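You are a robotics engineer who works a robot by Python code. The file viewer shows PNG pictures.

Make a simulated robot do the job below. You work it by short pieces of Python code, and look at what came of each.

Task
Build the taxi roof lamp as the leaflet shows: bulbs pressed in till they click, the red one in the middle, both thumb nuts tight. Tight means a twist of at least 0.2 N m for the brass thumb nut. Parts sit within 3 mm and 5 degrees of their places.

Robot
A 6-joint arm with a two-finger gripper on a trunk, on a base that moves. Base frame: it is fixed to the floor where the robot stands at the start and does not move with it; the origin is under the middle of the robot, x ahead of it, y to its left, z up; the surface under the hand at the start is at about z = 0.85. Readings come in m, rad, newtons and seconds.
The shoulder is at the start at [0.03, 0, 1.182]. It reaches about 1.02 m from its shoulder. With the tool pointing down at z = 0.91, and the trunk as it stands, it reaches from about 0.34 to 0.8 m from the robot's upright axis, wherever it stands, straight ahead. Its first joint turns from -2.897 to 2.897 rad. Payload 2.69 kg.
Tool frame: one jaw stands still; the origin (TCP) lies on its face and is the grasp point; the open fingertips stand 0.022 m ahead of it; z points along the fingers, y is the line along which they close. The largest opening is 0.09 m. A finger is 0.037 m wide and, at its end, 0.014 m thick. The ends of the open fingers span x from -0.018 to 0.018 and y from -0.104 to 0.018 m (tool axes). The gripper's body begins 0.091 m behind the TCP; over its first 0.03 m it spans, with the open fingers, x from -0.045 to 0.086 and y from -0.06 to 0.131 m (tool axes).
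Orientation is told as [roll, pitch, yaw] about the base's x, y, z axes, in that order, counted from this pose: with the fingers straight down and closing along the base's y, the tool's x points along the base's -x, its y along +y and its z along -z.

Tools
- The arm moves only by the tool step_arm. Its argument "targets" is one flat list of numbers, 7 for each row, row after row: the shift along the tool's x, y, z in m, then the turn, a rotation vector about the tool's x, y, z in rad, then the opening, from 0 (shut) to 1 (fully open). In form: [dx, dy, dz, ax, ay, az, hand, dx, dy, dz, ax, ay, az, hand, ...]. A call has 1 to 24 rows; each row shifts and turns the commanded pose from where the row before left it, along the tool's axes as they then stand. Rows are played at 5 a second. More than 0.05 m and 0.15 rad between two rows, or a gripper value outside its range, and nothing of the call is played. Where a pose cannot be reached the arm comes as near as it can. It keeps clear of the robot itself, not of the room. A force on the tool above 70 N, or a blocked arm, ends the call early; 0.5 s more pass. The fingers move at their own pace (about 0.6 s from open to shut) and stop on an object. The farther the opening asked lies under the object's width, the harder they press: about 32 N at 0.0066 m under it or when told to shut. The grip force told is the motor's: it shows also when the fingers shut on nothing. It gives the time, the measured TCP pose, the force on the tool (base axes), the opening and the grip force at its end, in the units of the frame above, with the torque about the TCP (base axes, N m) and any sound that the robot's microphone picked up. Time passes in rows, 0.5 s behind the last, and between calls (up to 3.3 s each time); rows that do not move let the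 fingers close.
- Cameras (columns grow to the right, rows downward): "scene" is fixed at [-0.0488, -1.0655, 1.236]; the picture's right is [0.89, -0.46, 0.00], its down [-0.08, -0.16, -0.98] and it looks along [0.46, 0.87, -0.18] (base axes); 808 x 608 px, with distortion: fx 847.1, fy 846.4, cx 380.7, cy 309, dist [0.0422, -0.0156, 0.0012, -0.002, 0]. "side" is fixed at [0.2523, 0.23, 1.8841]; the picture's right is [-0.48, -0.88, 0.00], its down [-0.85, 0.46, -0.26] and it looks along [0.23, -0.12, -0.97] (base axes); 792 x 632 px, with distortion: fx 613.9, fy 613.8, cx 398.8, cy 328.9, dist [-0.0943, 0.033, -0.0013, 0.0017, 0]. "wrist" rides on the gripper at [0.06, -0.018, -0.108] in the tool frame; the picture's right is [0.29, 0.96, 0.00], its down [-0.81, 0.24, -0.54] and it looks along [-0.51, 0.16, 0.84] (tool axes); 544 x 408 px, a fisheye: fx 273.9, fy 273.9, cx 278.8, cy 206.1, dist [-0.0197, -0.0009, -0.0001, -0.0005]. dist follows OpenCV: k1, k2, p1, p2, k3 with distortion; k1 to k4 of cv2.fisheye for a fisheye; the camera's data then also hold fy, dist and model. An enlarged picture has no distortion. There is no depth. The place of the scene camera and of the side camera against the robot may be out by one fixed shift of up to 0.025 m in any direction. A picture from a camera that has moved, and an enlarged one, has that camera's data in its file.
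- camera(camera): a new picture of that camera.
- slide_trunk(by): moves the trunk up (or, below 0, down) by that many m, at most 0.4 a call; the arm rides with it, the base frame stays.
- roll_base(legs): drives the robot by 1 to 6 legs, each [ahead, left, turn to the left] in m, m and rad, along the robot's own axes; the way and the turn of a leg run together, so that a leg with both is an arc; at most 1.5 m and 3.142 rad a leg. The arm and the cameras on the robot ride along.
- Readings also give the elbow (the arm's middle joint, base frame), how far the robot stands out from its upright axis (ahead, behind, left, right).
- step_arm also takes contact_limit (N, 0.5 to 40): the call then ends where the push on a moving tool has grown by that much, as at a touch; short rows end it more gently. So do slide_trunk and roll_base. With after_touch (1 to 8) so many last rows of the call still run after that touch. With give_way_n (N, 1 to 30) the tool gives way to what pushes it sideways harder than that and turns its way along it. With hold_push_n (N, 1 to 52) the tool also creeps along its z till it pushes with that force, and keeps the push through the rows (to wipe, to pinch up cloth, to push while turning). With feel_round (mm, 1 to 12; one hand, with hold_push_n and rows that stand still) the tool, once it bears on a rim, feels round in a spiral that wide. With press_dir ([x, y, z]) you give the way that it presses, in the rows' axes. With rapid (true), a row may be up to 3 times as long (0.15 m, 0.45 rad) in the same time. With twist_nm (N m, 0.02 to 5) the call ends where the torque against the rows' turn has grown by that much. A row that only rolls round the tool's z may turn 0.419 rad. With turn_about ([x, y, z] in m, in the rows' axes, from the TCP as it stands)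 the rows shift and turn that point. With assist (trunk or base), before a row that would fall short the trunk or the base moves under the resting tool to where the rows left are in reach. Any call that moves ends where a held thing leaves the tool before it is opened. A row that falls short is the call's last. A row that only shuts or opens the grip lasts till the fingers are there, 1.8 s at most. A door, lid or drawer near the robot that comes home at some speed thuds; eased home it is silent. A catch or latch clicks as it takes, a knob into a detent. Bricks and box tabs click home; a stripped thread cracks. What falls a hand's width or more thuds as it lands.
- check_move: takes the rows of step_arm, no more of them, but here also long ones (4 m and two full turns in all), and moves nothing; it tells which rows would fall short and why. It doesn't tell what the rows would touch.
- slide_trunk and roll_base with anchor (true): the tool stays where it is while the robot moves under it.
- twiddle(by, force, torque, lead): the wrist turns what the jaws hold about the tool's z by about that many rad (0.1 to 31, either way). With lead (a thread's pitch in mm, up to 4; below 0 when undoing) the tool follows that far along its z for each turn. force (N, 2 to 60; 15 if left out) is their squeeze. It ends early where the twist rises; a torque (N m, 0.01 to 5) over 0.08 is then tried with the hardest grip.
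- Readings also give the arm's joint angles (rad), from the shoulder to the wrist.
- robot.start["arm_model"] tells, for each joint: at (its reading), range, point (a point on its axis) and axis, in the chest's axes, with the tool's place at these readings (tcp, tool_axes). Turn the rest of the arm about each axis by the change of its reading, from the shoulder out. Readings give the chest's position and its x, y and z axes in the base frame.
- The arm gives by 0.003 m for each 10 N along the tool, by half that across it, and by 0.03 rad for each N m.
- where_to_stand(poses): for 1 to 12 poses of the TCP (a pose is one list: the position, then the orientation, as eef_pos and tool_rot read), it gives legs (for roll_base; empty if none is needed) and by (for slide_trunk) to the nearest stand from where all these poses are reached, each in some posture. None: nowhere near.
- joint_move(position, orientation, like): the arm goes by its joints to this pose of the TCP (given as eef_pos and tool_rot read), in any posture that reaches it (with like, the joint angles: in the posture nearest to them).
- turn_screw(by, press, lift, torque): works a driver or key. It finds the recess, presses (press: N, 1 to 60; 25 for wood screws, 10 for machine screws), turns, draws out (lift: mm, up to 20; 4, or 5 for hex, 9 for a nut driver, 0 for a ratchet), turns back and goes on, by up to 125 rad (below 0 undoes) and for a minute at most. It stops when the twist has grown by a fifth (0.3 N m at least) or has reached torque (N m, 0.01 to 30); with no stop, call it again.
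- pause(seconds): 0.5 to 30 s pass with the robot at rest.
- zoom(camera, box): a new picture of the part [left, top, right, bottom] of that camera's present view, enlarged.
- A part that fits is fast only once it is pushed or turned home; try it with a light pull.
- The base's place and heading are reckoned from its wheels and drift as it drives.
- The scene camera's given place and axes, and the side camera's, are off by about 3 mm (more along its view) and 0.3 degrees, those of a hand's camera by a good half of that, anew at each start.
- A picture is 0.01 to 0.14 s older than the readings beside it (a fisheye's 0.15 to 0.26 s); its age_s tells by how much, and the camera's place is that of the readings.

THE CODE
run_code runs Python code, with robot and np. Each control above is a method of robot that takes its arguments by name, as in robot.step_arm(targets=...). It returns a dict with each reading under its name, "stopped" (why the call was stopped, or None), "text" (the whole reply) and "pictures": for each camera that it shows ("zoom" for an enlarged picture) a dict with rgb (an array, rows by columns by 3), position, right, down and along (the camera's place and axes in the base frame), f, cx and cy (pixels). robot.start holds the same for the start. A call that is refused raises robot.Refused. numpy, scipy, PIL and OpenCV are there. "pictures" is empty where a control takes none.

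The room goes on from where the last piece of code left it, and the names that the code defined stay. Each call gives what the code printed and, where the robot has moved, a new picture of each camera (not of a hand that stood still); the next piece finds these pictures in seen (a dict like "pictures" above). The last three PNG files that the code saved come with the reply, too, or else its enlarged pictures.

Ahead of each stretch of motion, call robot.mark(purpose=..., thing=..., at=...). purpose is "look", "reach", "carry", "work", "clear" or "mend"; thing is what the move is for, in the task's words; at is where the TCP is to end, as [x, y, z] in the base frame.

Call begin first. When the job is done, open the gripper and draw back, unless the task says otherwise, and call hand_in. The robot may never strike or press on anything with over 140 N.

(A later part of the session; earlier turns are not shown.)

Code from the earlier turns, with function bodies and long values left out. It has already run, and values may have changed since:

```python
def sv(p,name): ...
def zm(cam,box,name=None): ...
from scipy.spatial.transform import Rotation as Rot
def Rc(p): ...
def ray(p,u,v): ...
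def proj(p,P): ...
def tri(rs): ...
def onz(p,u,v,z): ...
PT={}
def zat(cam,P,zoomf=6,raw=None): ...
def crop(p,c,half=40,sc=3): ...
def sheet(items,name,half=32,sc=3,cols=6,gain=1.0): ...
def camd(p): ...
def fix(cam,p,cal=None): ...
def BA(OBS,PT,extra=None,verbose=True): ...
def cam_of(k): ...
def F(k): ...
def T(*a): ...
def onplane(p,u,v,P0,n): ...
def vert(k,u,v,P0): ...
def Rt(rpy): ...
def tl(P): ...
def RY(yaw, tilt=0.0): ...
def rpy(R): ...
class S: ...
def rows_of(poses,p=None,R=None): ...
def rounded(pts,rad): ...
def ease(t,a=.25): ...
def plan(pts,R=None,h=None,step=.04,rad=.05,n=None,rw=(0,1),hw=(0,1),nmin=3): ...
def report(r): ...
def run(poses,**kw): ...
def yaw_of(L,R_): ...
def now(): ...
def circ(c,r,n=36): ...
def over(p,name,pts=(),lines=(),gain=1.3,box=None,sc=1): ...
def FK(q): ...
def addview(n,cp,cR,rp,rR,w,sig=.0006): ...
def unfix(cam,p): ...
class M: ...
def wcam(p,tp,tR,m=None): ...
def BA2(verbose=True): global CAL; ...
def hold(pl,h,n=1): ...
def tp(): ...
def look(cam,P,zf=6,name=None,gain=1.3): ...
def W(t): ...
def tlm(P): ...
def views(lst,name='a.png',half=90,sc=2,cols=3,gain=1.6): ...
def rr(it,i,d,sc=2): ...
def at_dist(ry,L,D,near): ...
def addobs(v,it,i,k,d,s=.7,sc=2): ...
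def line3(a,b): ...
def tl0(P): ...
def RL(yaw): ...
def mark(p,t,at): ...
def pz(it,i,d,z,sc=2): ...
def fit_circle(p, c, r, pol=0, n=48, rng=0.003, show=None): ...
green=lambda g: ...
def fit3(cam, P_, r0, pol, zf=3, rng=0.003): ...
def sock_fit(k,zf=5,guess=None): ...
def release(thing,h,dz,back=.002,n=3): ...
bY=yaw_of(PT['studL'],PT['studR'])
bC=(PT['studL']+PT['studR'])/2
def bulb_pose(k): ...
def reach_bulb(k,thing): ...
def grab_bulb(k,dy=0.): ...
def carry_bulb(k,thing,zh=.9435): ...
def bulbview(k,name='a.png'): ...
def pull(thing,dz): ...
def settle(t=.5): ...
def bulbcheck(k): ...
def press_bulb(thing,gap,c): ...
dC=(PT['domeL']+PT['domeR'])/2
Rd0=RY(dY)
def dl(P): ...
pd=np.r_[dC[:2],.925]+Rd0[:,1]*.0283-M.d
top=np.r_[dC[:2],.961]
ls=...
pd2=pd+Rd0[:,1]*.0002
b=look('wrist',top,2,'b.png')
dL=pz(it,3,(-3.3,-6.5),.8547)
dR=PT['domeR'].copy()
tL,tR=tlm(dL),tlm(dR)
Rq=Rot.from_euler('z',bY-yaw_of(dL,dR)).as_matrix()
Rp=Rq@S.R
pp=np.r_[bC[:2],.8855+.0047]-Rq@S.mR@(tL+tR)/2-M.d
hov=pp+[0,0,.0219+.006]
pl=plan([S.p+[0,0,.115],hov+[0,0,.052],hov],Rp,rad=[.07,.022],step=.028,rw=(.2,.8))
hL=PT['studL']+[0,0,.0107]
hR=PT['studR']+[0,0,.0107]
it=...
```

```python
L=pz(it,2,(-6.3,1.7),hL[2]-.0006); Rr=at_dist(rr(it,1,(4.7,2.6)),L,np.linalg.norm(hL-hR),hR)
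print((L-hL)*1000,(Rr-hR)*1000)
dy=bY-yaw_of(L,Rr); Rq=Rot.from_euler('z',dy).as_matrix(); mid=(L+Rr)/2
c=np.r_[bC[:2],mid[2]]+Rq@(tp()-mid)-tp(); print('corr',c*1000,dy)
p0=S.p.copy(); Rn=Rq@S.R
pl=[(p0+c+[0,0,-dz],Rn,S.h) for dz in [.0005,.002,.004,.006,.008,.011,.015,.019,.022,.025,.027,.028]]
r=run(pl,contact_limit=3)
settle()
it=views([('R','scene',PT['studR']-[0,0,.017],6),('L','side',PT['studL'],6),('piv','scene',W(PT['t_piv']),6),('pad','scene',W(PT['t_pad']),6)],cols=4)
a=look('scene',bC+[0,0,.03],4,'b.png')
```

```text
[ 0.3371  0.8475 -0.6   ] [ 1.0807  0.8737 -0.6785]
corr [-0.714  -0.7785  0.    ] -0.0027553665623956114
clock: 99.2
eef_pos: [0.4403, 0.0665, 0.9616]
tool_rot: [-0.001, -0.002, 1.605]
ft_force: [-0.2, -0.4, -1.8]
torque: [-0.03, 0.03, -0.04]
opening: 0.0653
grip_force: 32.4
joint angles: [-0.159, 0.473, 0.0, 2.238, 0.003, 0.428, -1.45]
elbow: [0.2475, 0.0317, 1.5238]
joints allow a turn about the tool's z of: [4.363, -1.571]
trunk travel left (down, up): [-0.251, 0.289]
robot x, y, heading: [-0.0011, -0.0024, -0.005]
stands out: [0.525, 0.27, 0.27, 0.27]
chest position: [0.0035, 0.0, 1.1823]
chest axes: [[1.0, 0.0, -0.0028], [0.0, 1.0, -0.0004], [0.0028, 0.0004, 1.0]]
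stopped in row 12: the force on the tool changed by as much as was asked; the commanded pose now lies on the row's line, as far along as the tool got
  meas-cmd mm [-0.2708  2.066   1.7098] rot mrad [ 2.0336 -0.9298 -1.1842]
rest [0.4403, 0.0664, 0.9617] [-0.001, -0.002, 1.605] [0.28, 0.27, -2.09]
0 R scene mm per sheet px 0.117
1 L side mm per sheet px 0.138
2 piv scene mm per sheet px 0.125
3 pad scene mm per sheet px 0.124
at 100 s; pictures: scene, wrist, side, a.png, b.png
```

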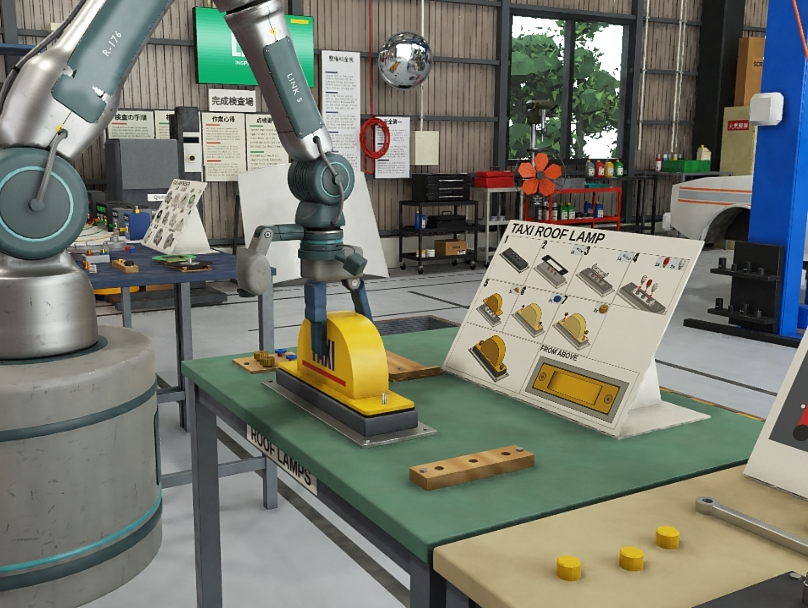

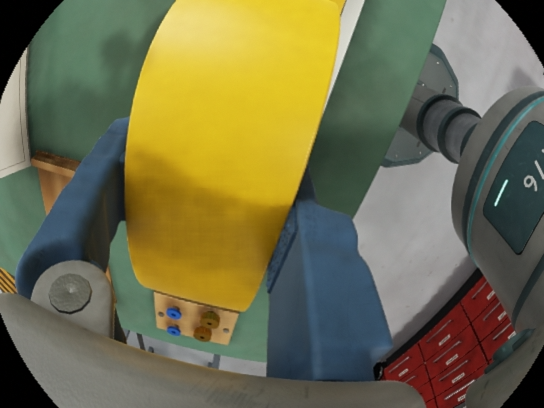

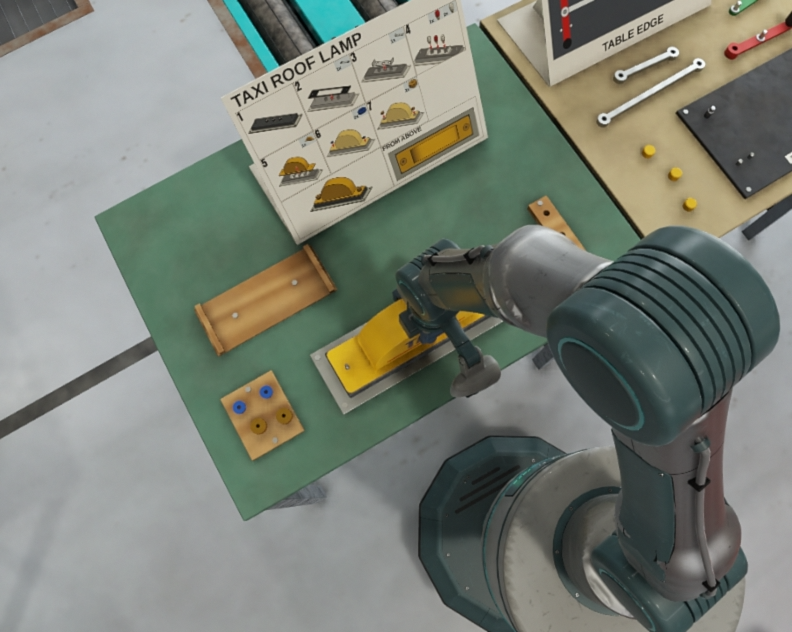

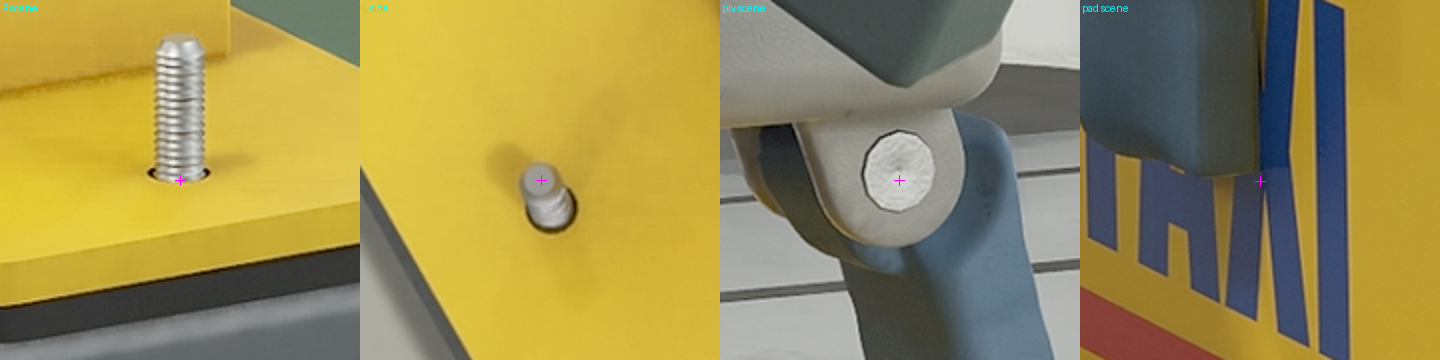

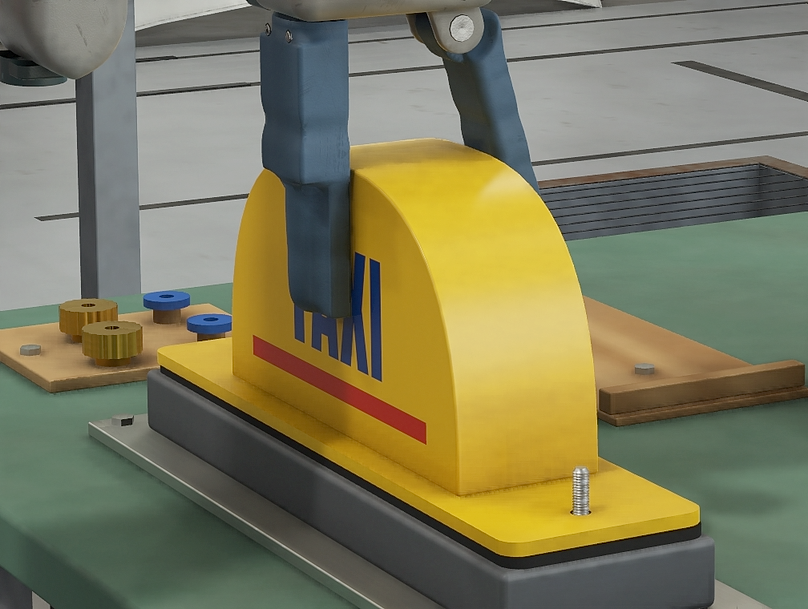

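```python
S.p=S.p+[0,0,.0012]
print('bolts',onz(F('s3'),293,161,.859),onz(F('s3'),453,461,.859))
r=release('dome',.088/.09,.068,back=.004,n=4)
tw=np.radians(10)
def washer_pose(k,yaw):
    R=RY(yaw,tw); return PT[k]+RY(yaw)[:,1]*.0112-R@[0,0,.0133]-M.d,R
def reach_small(thing,pk,R,yaw,h,wps,rad,hz=.022):
    hv=pk+RY(yaw)[:,1]*.0025+[0,0,hz]
    mark('reach',thing,pk)
    pl=plan(wps(hv)+[hv],R,h,rad=rad,hw=(.2,.8),rw=(.1,.9))
    r=run(pl); settle(.7)
pk,Rw=washer_pose('wash2',bY)
reach_small('blue washer',pk,Rw,bY,.034/.09,lambda hv:[S.p+[.012,.12,.008],hv+[0,0,.06]],[.08,.055])
blue=lambda g:-(g[:,2]-g[:,0])
def wfit(P_,zf=4):
    p=look('wrist',P_,zf); c_,r_,e=fit_circle(p,P_,.0034,lambda g:g[:,2],rng=.0015); return c_,r_,e,p
c_,r_,e,p=wfit(PT['wash2']); print((c_-PT['wash2'])*1000,r_,e)
over(p,'b.png',[c_],[circ(c_,r_),circ(c_,.011)],sc=1.5)
a=look('scene',bC+[0,0,.03],4,'a.png')
```

```text
bolts [0.5206 0.3694 0.859 ] [0.4206 0.3659 0.859 ]
clock: 101.7
eef_pos: [0.435, 0.0652, 1.0295]
tool_rot: [-0.001, -0.002, 1.605]
ft_force: [-0.6, 0.2, -0.3]
torque: [0.0, -0.01, 0.0]
opening: 0.0883
grip_force: 0.1
joint angles: [-0.159, 0.316, 0.0, 2.224, 0.002, 0.597, -1.449]
elbow: [0.1907, 0.0245, 1.5549]
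joints allow a turn about the tool's z of: [4.363, -1.571]
trunk travel left (down, up): [-0.251, 0.289]
robot x, y, heading: [-0.0011, -0.0024, -0.005]
stands out: [0.542, 0.27, 0.27, 0.27]
chest position: [0.0028, -0.0001, 1.1824]
chest axes: [[1.0, 0.0, -0.0022], [0.0, 1.0, -0.0003], [0.0022, 0.0003, 1.0]]
  meas-cmd mm [-1.5733  0.9076  0.4098] rot mrad [ 2.0336 -0.9298 -1.1842]
clock: 105.1
eef_pos: [0.4889, 0.3435, 0.9015]
tool_rot: [0.171, 0.003, 1.606]
ft_force: [0.0, -0.1, 0.0]
torque: [0.05, -0.02, 0.02]
opening: 0.0338
grip_force: 0.0
joint angles: [-0.606, 0.885, 0.0, 1.588, 0.122, 0.815, -1.089]
elbow: [0.3076, 0.1935, 1.4085]
joints allow a turn about the tool's z of: [4.014, -1.92]
trunk travel left (down, up): [-0.251, 0.289]
robot x, y, heading: [-0.0011, -0.0024, -0.005]
stands out: [0.591, 0.27, 0.403, 0.27]
chest position: [0.0036, 0.0021, 1.1817]
chest axes: [[1.0, 0.0, -0.0031], [0.0, 1.0, -0.0019], [0.0031, 0.0019, 1.0]]
  meas-cmd mm [ 1.068   2.0831 -0.4143] rot mrad [-2.8764 -3.6343  1.4184]
rest [0.489, 0.3436, 0.9015] [0.171, 0.003, 1.606] [0.25, 0.05, -0.03]
[-0.5697 -0.0105  0.    ] 0.0035474482251540485 1.5316863328059243e-05
at 106 s; pictures: scene, wrist, side, b.png, a.png
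```

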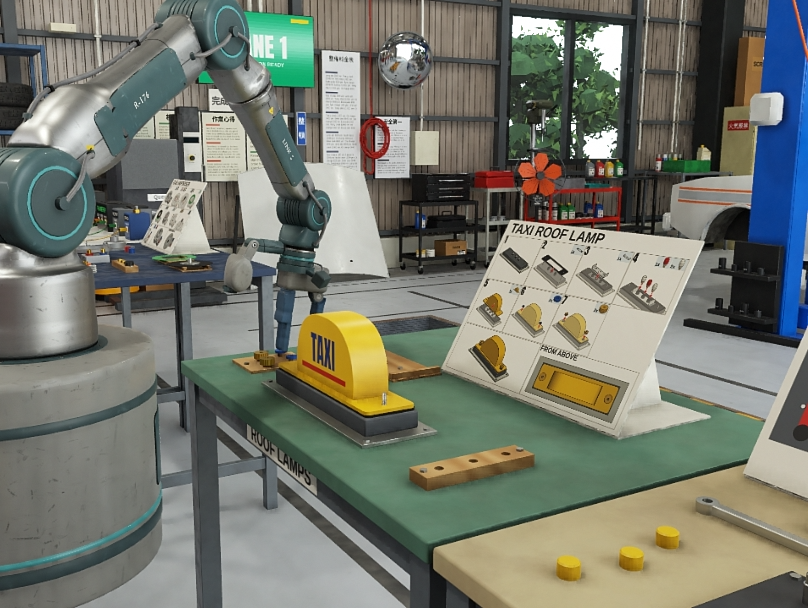

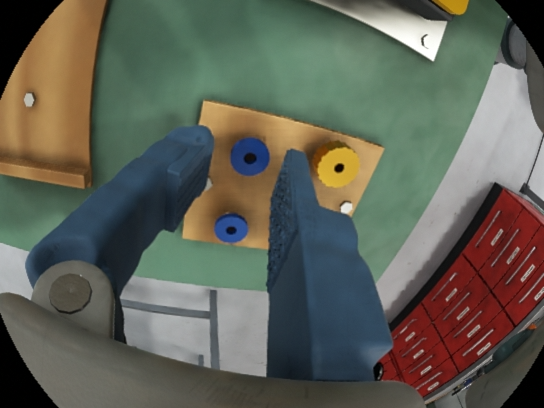

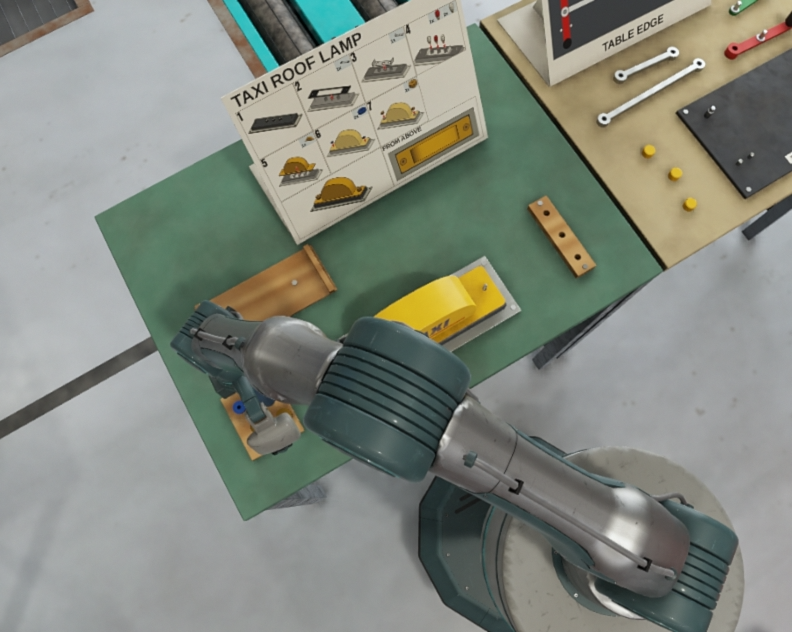

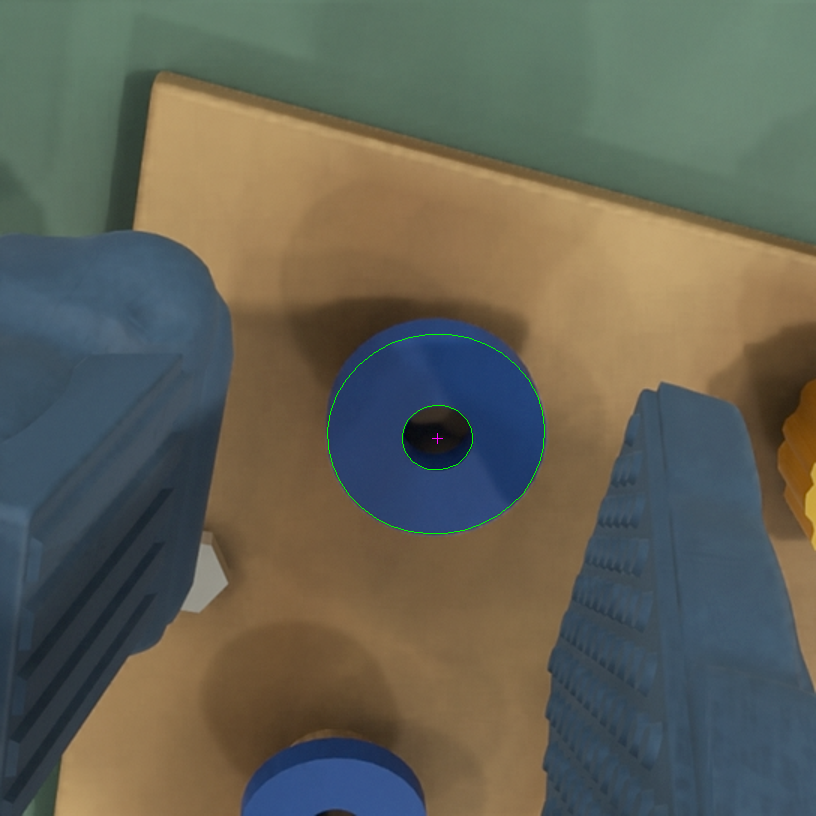

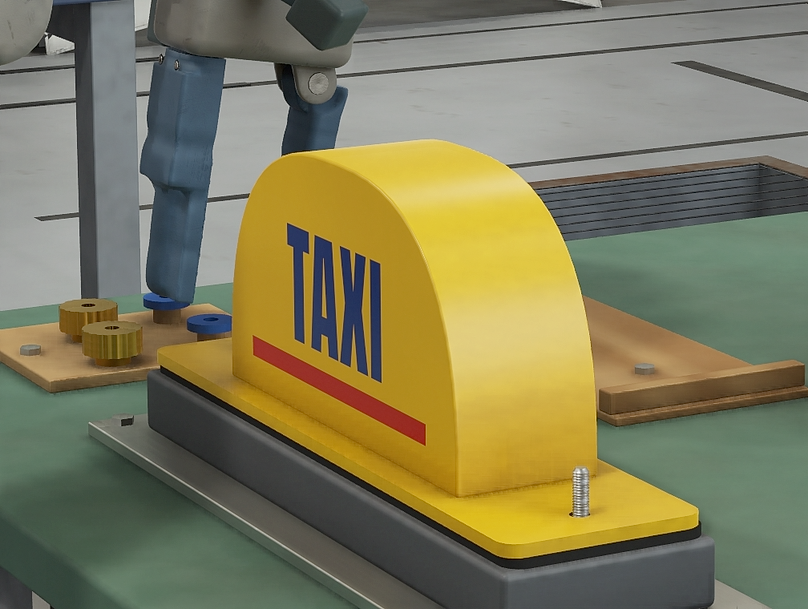

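```python
def grab_small(pk,yaw,h):
    pl=plan([pk+RY(yaw)[:,1]*.002+[0,0,.007],pk],n=4,rad=.004)
    r=run(hold(hold(pl,S.h,1),h,2)); now()
pk2=pk+(c_-PT['wash2'])
grab_small(pk2,bY,.0172/.09)
c_,r_,e,p=wfit(c_); print((c_-PT['wash2'])*1000,r_,e,tlm(c_))
over(p,'b.png',[c_],[circ(c_,r_),circ(c_,.011)],sc=1.5)
a=look('scene',PT['wash2'],6); u,v=proj(a,PT['wash2']).astype(int); over(a,'a.png',[PT['wash2'],W(PT['t_pad'])],box=(u-130,v-130,u+130,v+100),sc=3,gain=1.6)
```

```text
clock: 107.6
eef_pos: [0.4901, 0.3435, 0.8795]
tool_rot: [0.175, 0.002, 1.607]
ft_force: [-0.1, -0.5, 1.7]
mean force: [-0.13, -0.13, 1.07]
torque: [-0.02, -0.01, -0.04]
opening: 0.0208
grip_force: 15.8
joint angles: [-0.602, 0.929, 0.0, 1.571, 0.129, 0.791, -1.1]
elbow: [0.3191, 0.1986, 1.3928]
joints allow a turn about the tool's z of: [4.014, -1.92]
trunk travel left (down, up): [-0.251, 0.289]
robot x, y, heading: [-0.0011, -0.0024, -0.005]
stands out: [0.594, 0.27, 0.403, 0.27]
chest position: [0.0036, 0.002, 1.1817]
chest axes: [[1.0, 0.0, -0.0031], [0.0, 1.0, -0.0018], [0.0031, 0.0018, 1.0]]
  meas-cmd mm [ 0.3391  2.0091 -0.4143] rot mrad [-2.0151  0.3968  2.4126]
[-0.7132  0.273   0.    ] 0.0035437559441247064 2.84825230122826e-05 [-0.0003 -0.0109  0.0114]
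at 108 s; pictures: scene, wrist, side, b.png, a.png
```

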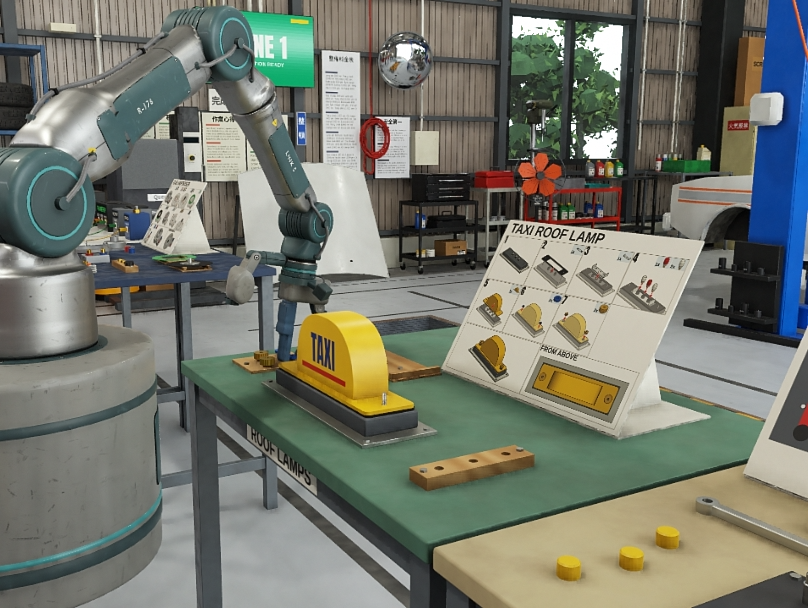

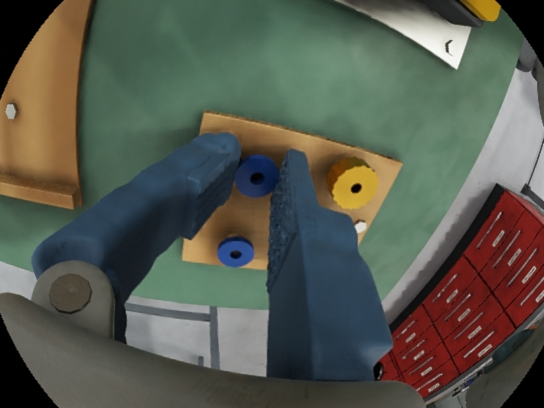

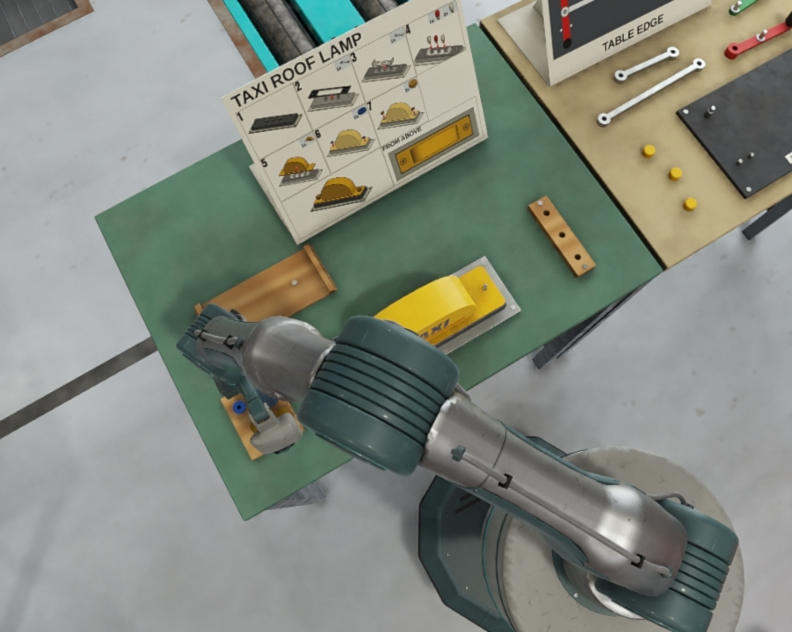

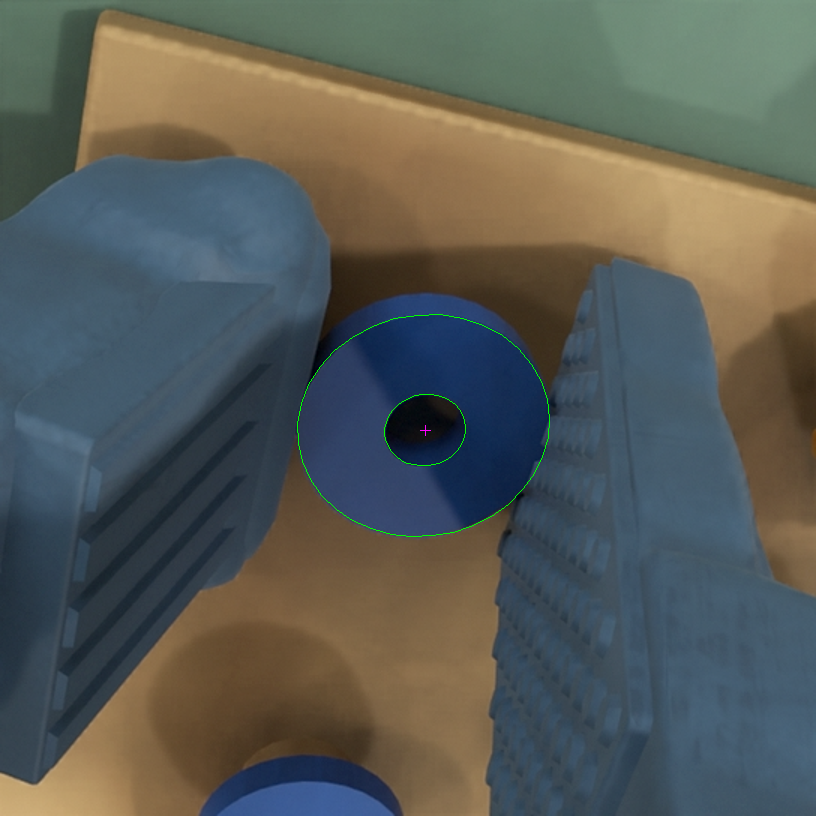

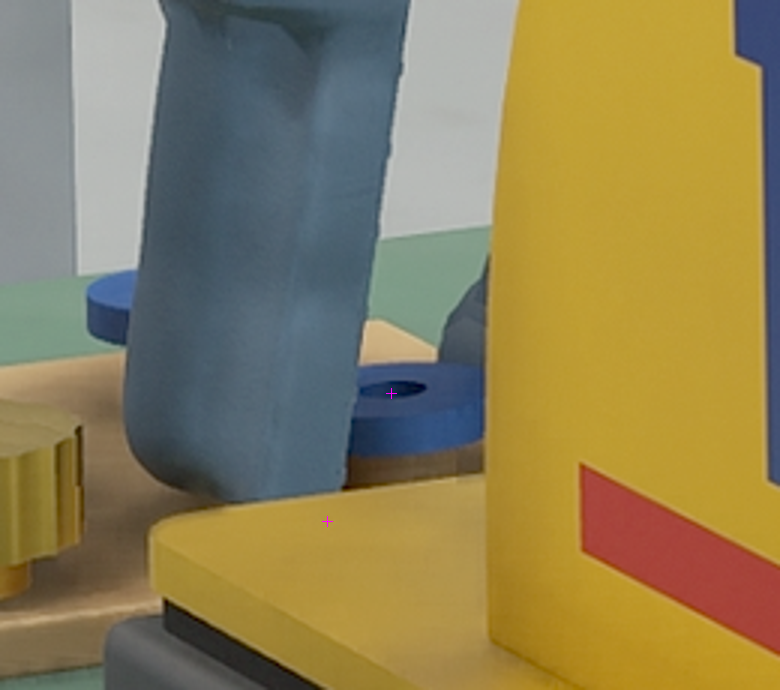

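```python
Rb0=RY(bY)
def dome_clear(pl):
    # least distance (roughly) of the hand's outline from the dome
    prof=[(.097,0),(.0965,.03),(.093,.05),(.08,.077),(.058,.095),(.026,.105),(0,.107)]
    xs=np.array([p[0] for p in prof]);zs=np.array([p[1] for p in prof]); t=np.linspace(0,6,80)
    X=np.interp(t,range(7),xs);Zz=np.interp(t,range(7),zs)
    D=np.array([np.r_[bC[:2],.8905]+Rb0@[s*x,y,-z] for s in (1,-1) for x,z in zip(X,Zz) for y in np.linspace(-.0285,.0285,20)])
    from scipy.spatial import cKDTree
    Tr=cKDTree(D)
    H=[[x,y,z] for x in (-.0185,0,.0185) for y,z in [(0,.022),(.018,.022),(.018,0),(.023,-.03),(.023,-.06),(.023,-.09),(-.03,.018),(-.045,.018),(-.055,.01),(-.06,-.03),(-.062,-.06),(-.062,-.08)]]
    H+=[[x,y,-.091] for x in (-.045,0,.045) for y in (-.06,-.02,.03)]+[[.086,-.02,-.11],[.07,-.02,-.098],[.05,-.02,-.11]]+[[x,y,-.075] for x in (-.04,0,.04) for y in (.075,.1,.131)]
    H=np.array(H); m=[]; prev=(S.p,S.R)
    for q,Q,_ in pl:
        for f in (.5,1): m.append(Tr.query((prev[0]+H@prev[1].T)*(1-f)+(q+H@Q.T)*f)[0].min())
        prev=(q,Q)
    return min(m)
tws=tlm(c_)
def carry_small(thing,k,t,R,ztop,zend):
    hv=np.r_[PT[k][:2],ztop]-R@t-M.d
    if k=='studR': pl=plan([S.p+[0,0,.05],np.r_[S.p[0]*.7+hv[0]*.3,.22,1.035],np.r_[hv[:2],1.048],hv],R,rad=[.04,.11,.09],step=.038,rw=(.15,.85))
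    else: pl=plan([S.p+[0,0,.075],hv+[0,0,.028],hv],R,rad=[.06,.026],step=.032,rw=(.15,.85))
    cl=dome_clear(pl); print('rows',len(pl),'clear',cl); assert cl>.008 and len(pl)<=24
    mark('carry',thing,hv+[0,0,zend-ztop]); r=run(pl); settle(1.0)
carry_small('blue washer','studR',tws,Rw,.9164,.9)
def wash_check(k,t):
    c_,r_,e,p=wfit(W(t)); print('in hand change',(c_-W(t))*1000,r_,e,'hole - stud (by commanded pose)',(c_-PT[k])*1000)
    foot=np.r_[PT[k][:2],.8907]
    over(p,'b.png',[c_,PT[k]],[circ(c_,r_),circ(c_,.011),circ(foot,.003)],sc=2)
    if k=='studR':
        a=look('scene',PT[k],6); u,v=proj(a,PT[k]).astype(int); over(a,'a.png',[PT[k],W(PT['t_pad']),c_],[[PT[k],PT[k]+[0,0,.03]]],box=(u-130,v-130,u+130,v+100),sc=3,gain=1.6)
    return c_,p
c_,p=wash_check('studR',tws)
```

```text
rows 21 clear 0.02096710445718937
clock: 112.9
eef_pos: [0.4677, -0.0674, 0.93]
tool_rot: [0.175, 0.0, 1.607]
ft_force: [0.0, -0.4, 0.5]
torque: [-0.05, 0.01, -0.01]
opening: 0.0208
grip_force: 15.3
joint angles: [0.14, 0.644, 0.0, 2.03, -0.052, 0.637, -1.7]
elbow: [0.3049, -0.0372, 1.4798]
joints allow a turn about the tool's z of: [4.712, -1.222]
trunk travel left (down, up): [-0.251, 0.289]
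robot x, y, heading: [-0.0011, -0.0024, -0.005]
stands out: [0.56, 0.27, 0.27, 0.27]
chest position: [0.0042, -0.0006, 1.1804]
chest axes: [[1.0, 0.0, -0.003], [0.0, 1.0, 0.0003], [0.003, -0.0003, 1.0]]
  meas-cmd mm [1.5325 1.9097 0.9676] rot mrad [-0.0163  0.4668  2.4131]
rest [0.4678, -0.0674, 0.9298] [0.175, 0.0, 1.607] [-0.02, 0.01, 0.0]
in hand change [-0.0356  0.0458  0.    ] 0.003527624404163168 5.546253116962439e-05 hole - stud (by commanded pose) [-0.0432  0.0667  9.0083]
at 114 s; pictures: scene, wrist, side, b.png, a.png
```

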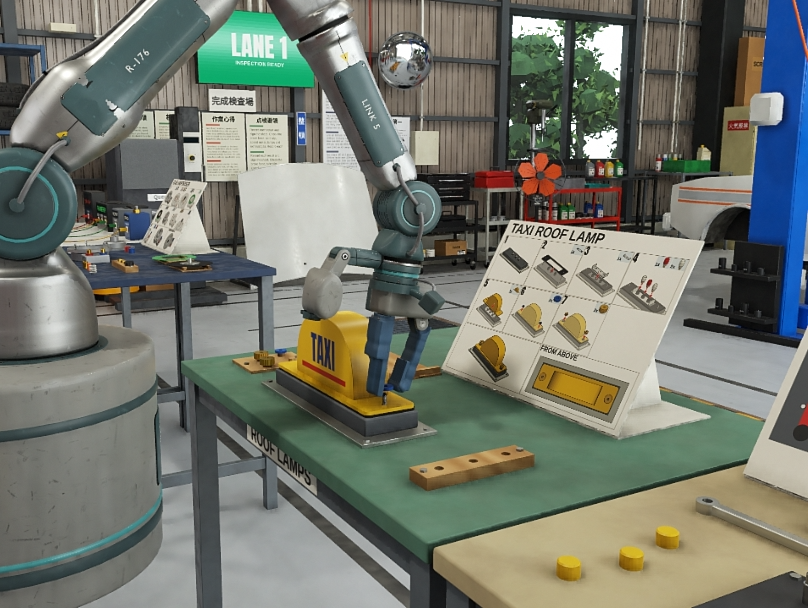

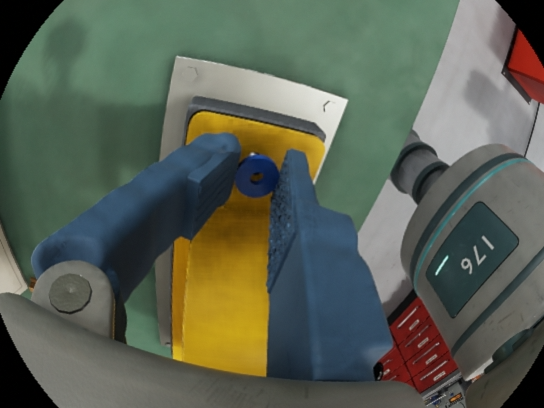

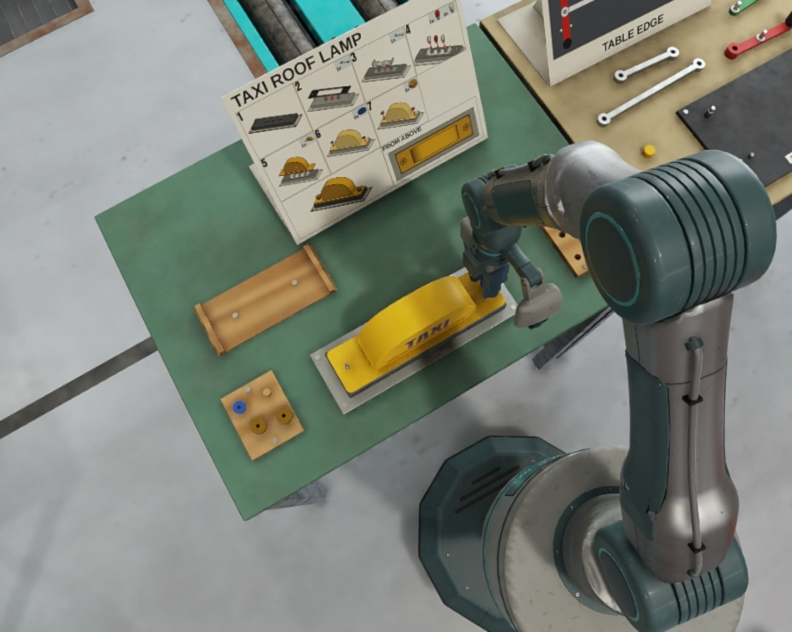

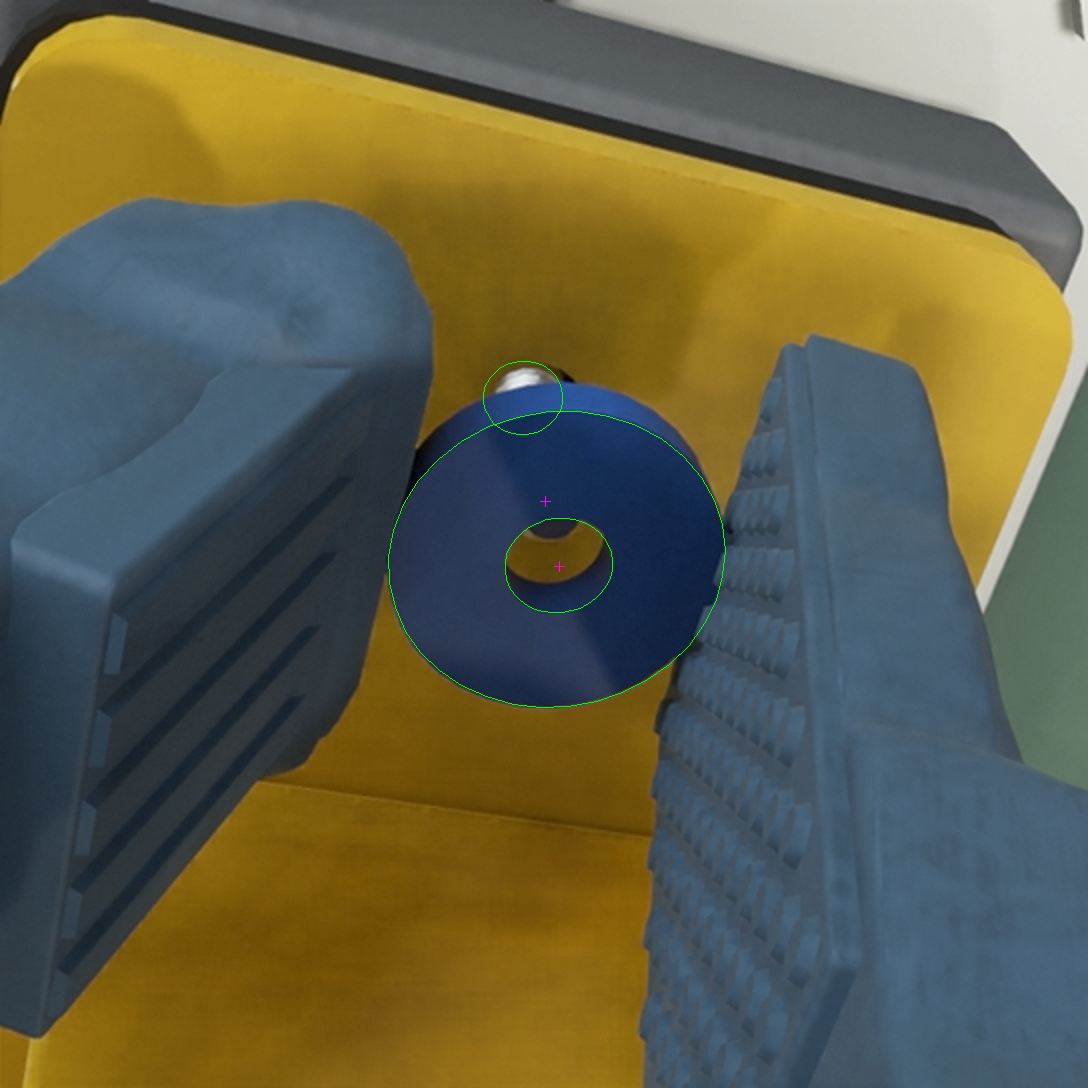

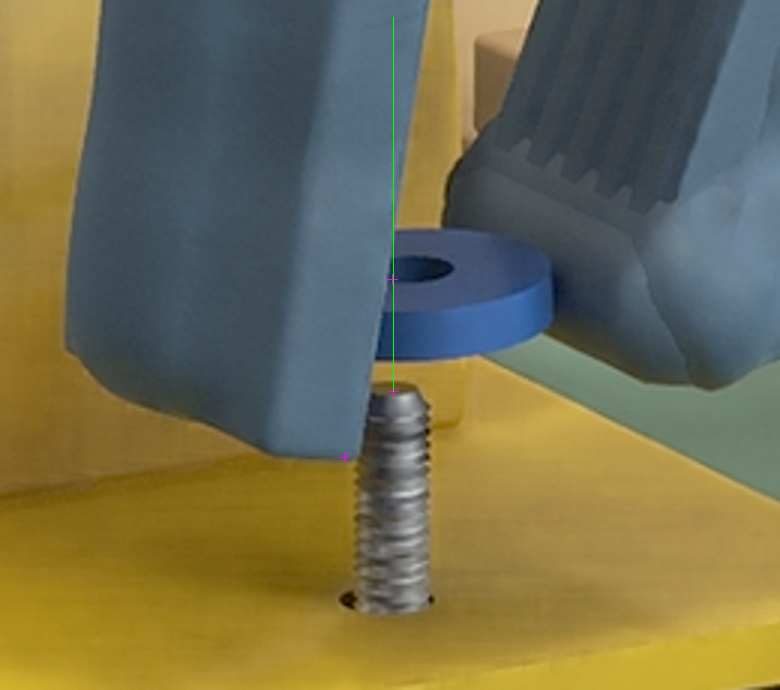

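```python
def lower(c,dzs,**kw):
    p0=S.p.copy()
    return run([(p0+np.array(c)+[0,0,-dz],S.R,S.h) for dz in dzs],**kw)
r=lower([-.0009,.0008,0],[.0005,.002,.004,.006,.008,.011,.014,.016,.0168],contact_limit=2)
settle(); c_,p=wash_check('studR',tws)
```

```text
clock: 116.4
eef_pos: [0.4658, -0.0675, 0.9119]
tool_rot: [0.175, 0.0, 1.607]
ft_force: [0.4, -0.1, -0.1]
torque: [0.01, 0.02, 0.01]
opening: 0.0208
grip_force: 15.4
joint angles: [0.136, 0.679, 0.0, 2.032, -0.052, 0.6, -1.695]
elbow: [0.3137, -0.0379, 1.474]
joints allow a turn about the tool's z of: [4.712, -1.222]
trunk travel left (down, up): [-0.251, 0.289]
robot x, y, heading: [-0.0011, -0.0024, -0.005]
stands out: [0.559, 0.27, 0.27, 0.27]
chest position: [0.0043, -0.0007, 1.1804]
chest axes: [[1.0, 0.0, -0.0031], [0.0, 1.0, 0.0004], [0.0031, -0.0004, 1.0]]
stopped in row 9: the force on the tool changed by as much as was asked; the commanded pose now lies on the row's line, as far along as the tool got
  meas-cmd mm [ 0.5325  1.0097 -0.3324] rot mrad [-0.0163  0.4668  2.4131]
rest [0.4657, -0.0675, 0.9119] [0.175, 0.0, 1.607] [0.24, -0.25, 0.49]
in hand change [ 0.1019 -0.1509  0.    ] 0.00362031859814817 9.611870247672682e-05 hole - stud (by commanded pose) [-0.8057  0.67   -7.7917]
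at 117 s; pictures: scene, wrist, side, b.png, a.png
```

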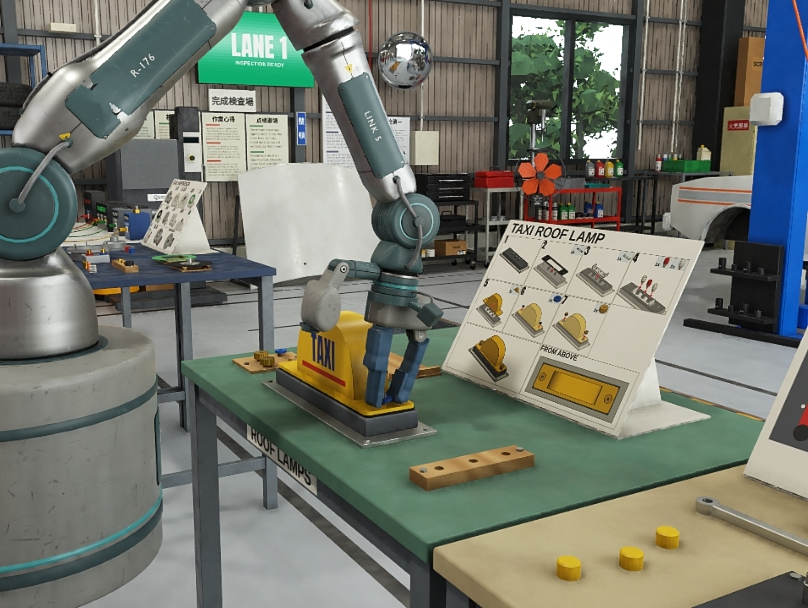

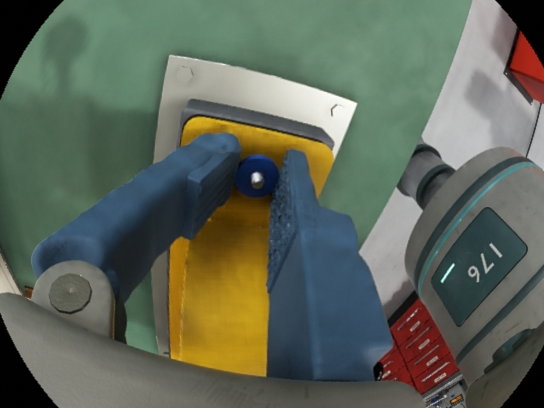

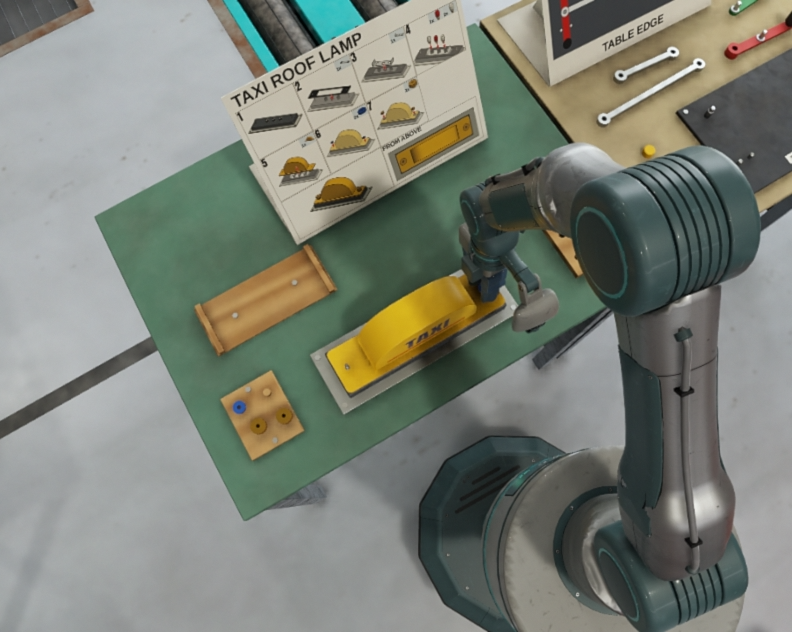

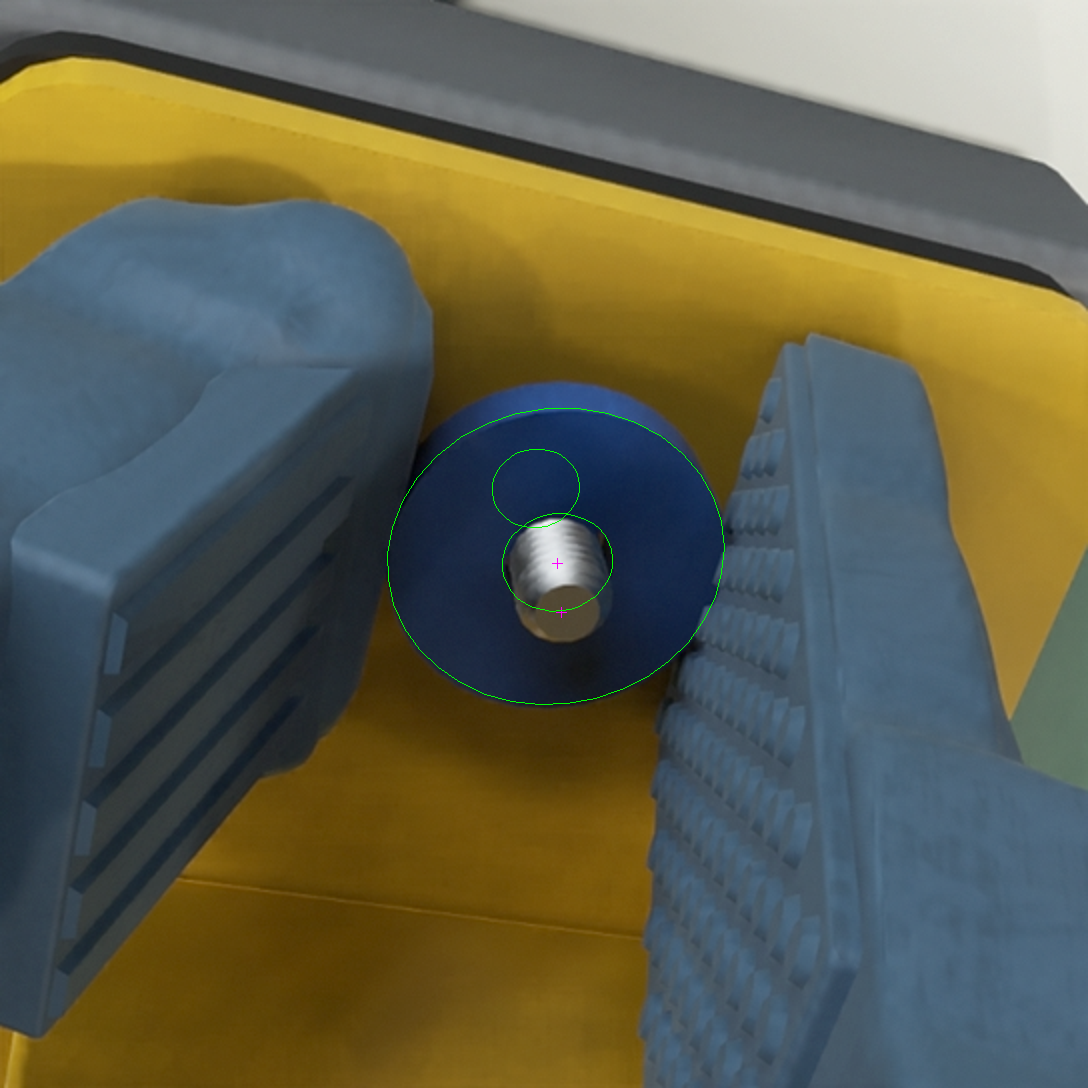

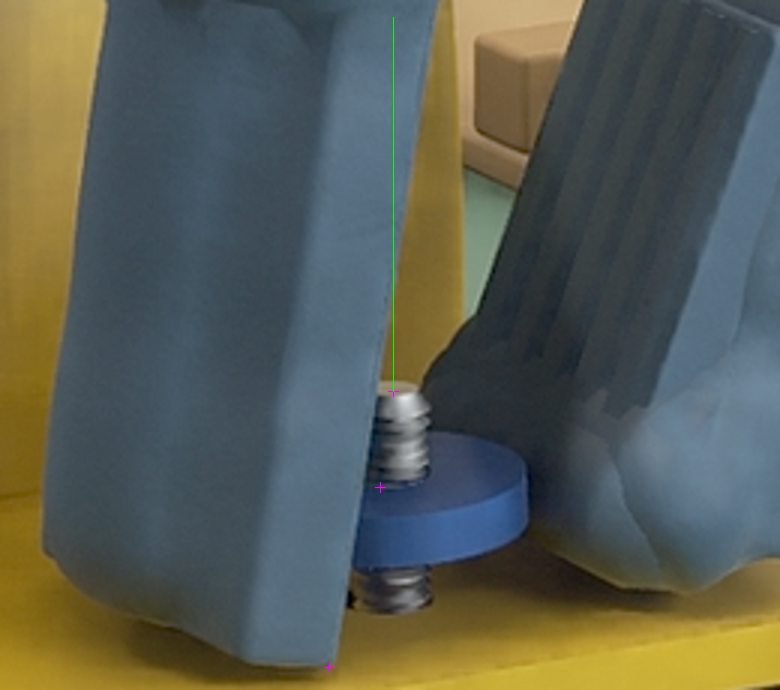

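```python
S.p=S.p+[0,0,.0005]
r=release('blue washer',.033/.09,.035,back=.002)
yw=np.radians(100); pk,Rw1=washer_pose('wash1',yw)
wps=lambda hv:[np.r_[S.p[:2],1.048],np.r_[S.p[0]*.4+hv[0]*.6,.2,1.035],hv+[0,0,.04]]
print('clear',dome_clear(plan(wps(pk+[0,0,.022])+[pk+[0,0,.022]],Rw1,rad=[.09,.11,.035])))
reach_small('blue washer',pk,Rw1,yw,.033/.09,wps,[.09,.11,.035])
c_,r_,e,p=wfit(PT['wash1']); print((c_-PT['wash1'])*1000,r_,e)
over(p,'b.png',[c_],[circ(c_,r_),circ(c_,.011)],sc=1.5)
it=views([('R','scene',PT['studR']-[0,0,.012],6),('R','side',PT['studR'],6),('piv','scene',W(PT['t_piv']),6),('pad','scene',W(PT['t_pad']),6)],cols=4)
```

```text
clock: 118.7
eef_pos: [0.4631, -0.0677, 0.9484]
tool_rot: [0.177, 0.0, 1.607]
ft_force: [-0.6, 0.0, -0.4]
torque: [-0.01, 0.02, -0.05]
opening: 0.0327
grip_force: 0.1
joint angles: [0.14, 0.6, 0.0, 2.04, -0.049, 0.672, -1.703]
elbow: [0.2915, -0.0341, 1.4925]
joints allow a turn about the tool's z of: [4.712, -1.222]
trunk travel left (down, up): [-0.251, 0.289]
robot x, y, heading: [-0.0011, -0.0024, -0.005]
stands out: [0.558, 0.27, 0.27, 0.27]
chest position: [0.0041, -0.0006, 1.1804]
chest axes: [[1.0, 0.0, -0.0029], [0.0, 1.0, 0.0004], [0.0029, -0.0004, 1.0]]
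  meas-cmd mm [-0.199   0.8762  0.3203] rot mrad [-0.0863  2.4656  2.4131]
clear 0.020273128504550323
clock: 123.9
eef_pos: [0.4867, 0.3927, 0.902]
tool_rot: [0.173, 0.004, 1.749]
ft_force: [-0.1, -0.4, 0.7]
torque: [-0.02, 0.01, 0.02]
opening: 0.0327
grip_force: 0.0
joint angles: [-0.679, 0.941, 0.0, 1.459, 0.101, 0.895, -1.14]
elbow: [0.3029, 0.2222, 1.3908]
joints allow a turn about the tool's z of: [4.014, -1.745]
trunk travel left (down, up): [-0.251, 0.289]
robot x, y, heading: [-0.0011, -0.0024, -0.005]
stands out: [0.589, 0.27, 0.46, 0.27]
chest position: [0.0038, 0.0023, 1.1819]
chest axes: [[1.0, 0.0, -0.0031], [0.0, 1.0, -0.0021], [0.0031, 0.0021, 1.0]]
  meas-cmd mm [0.3851 0.853  0.0993] rot mrad [-3.669  -2.211   3.6738]
rest [0.4869, 0.3921, 0.9013] [0.173, 0.004, 1.749] [-0.16, -0.01, 0.07]
[-0.7501  1.1247  0.    ] 0.0035542914855377426 8.252642026657792e-06
0 R scene mm per sheet px 0.117
1 R side mm per sheet px 0.142
2 piv scene mm per sheet px 0.158
3 pad scene mm per sheet px 0.155
at 125 s; pictures: scene, wrist, side, b.png, a.png
```

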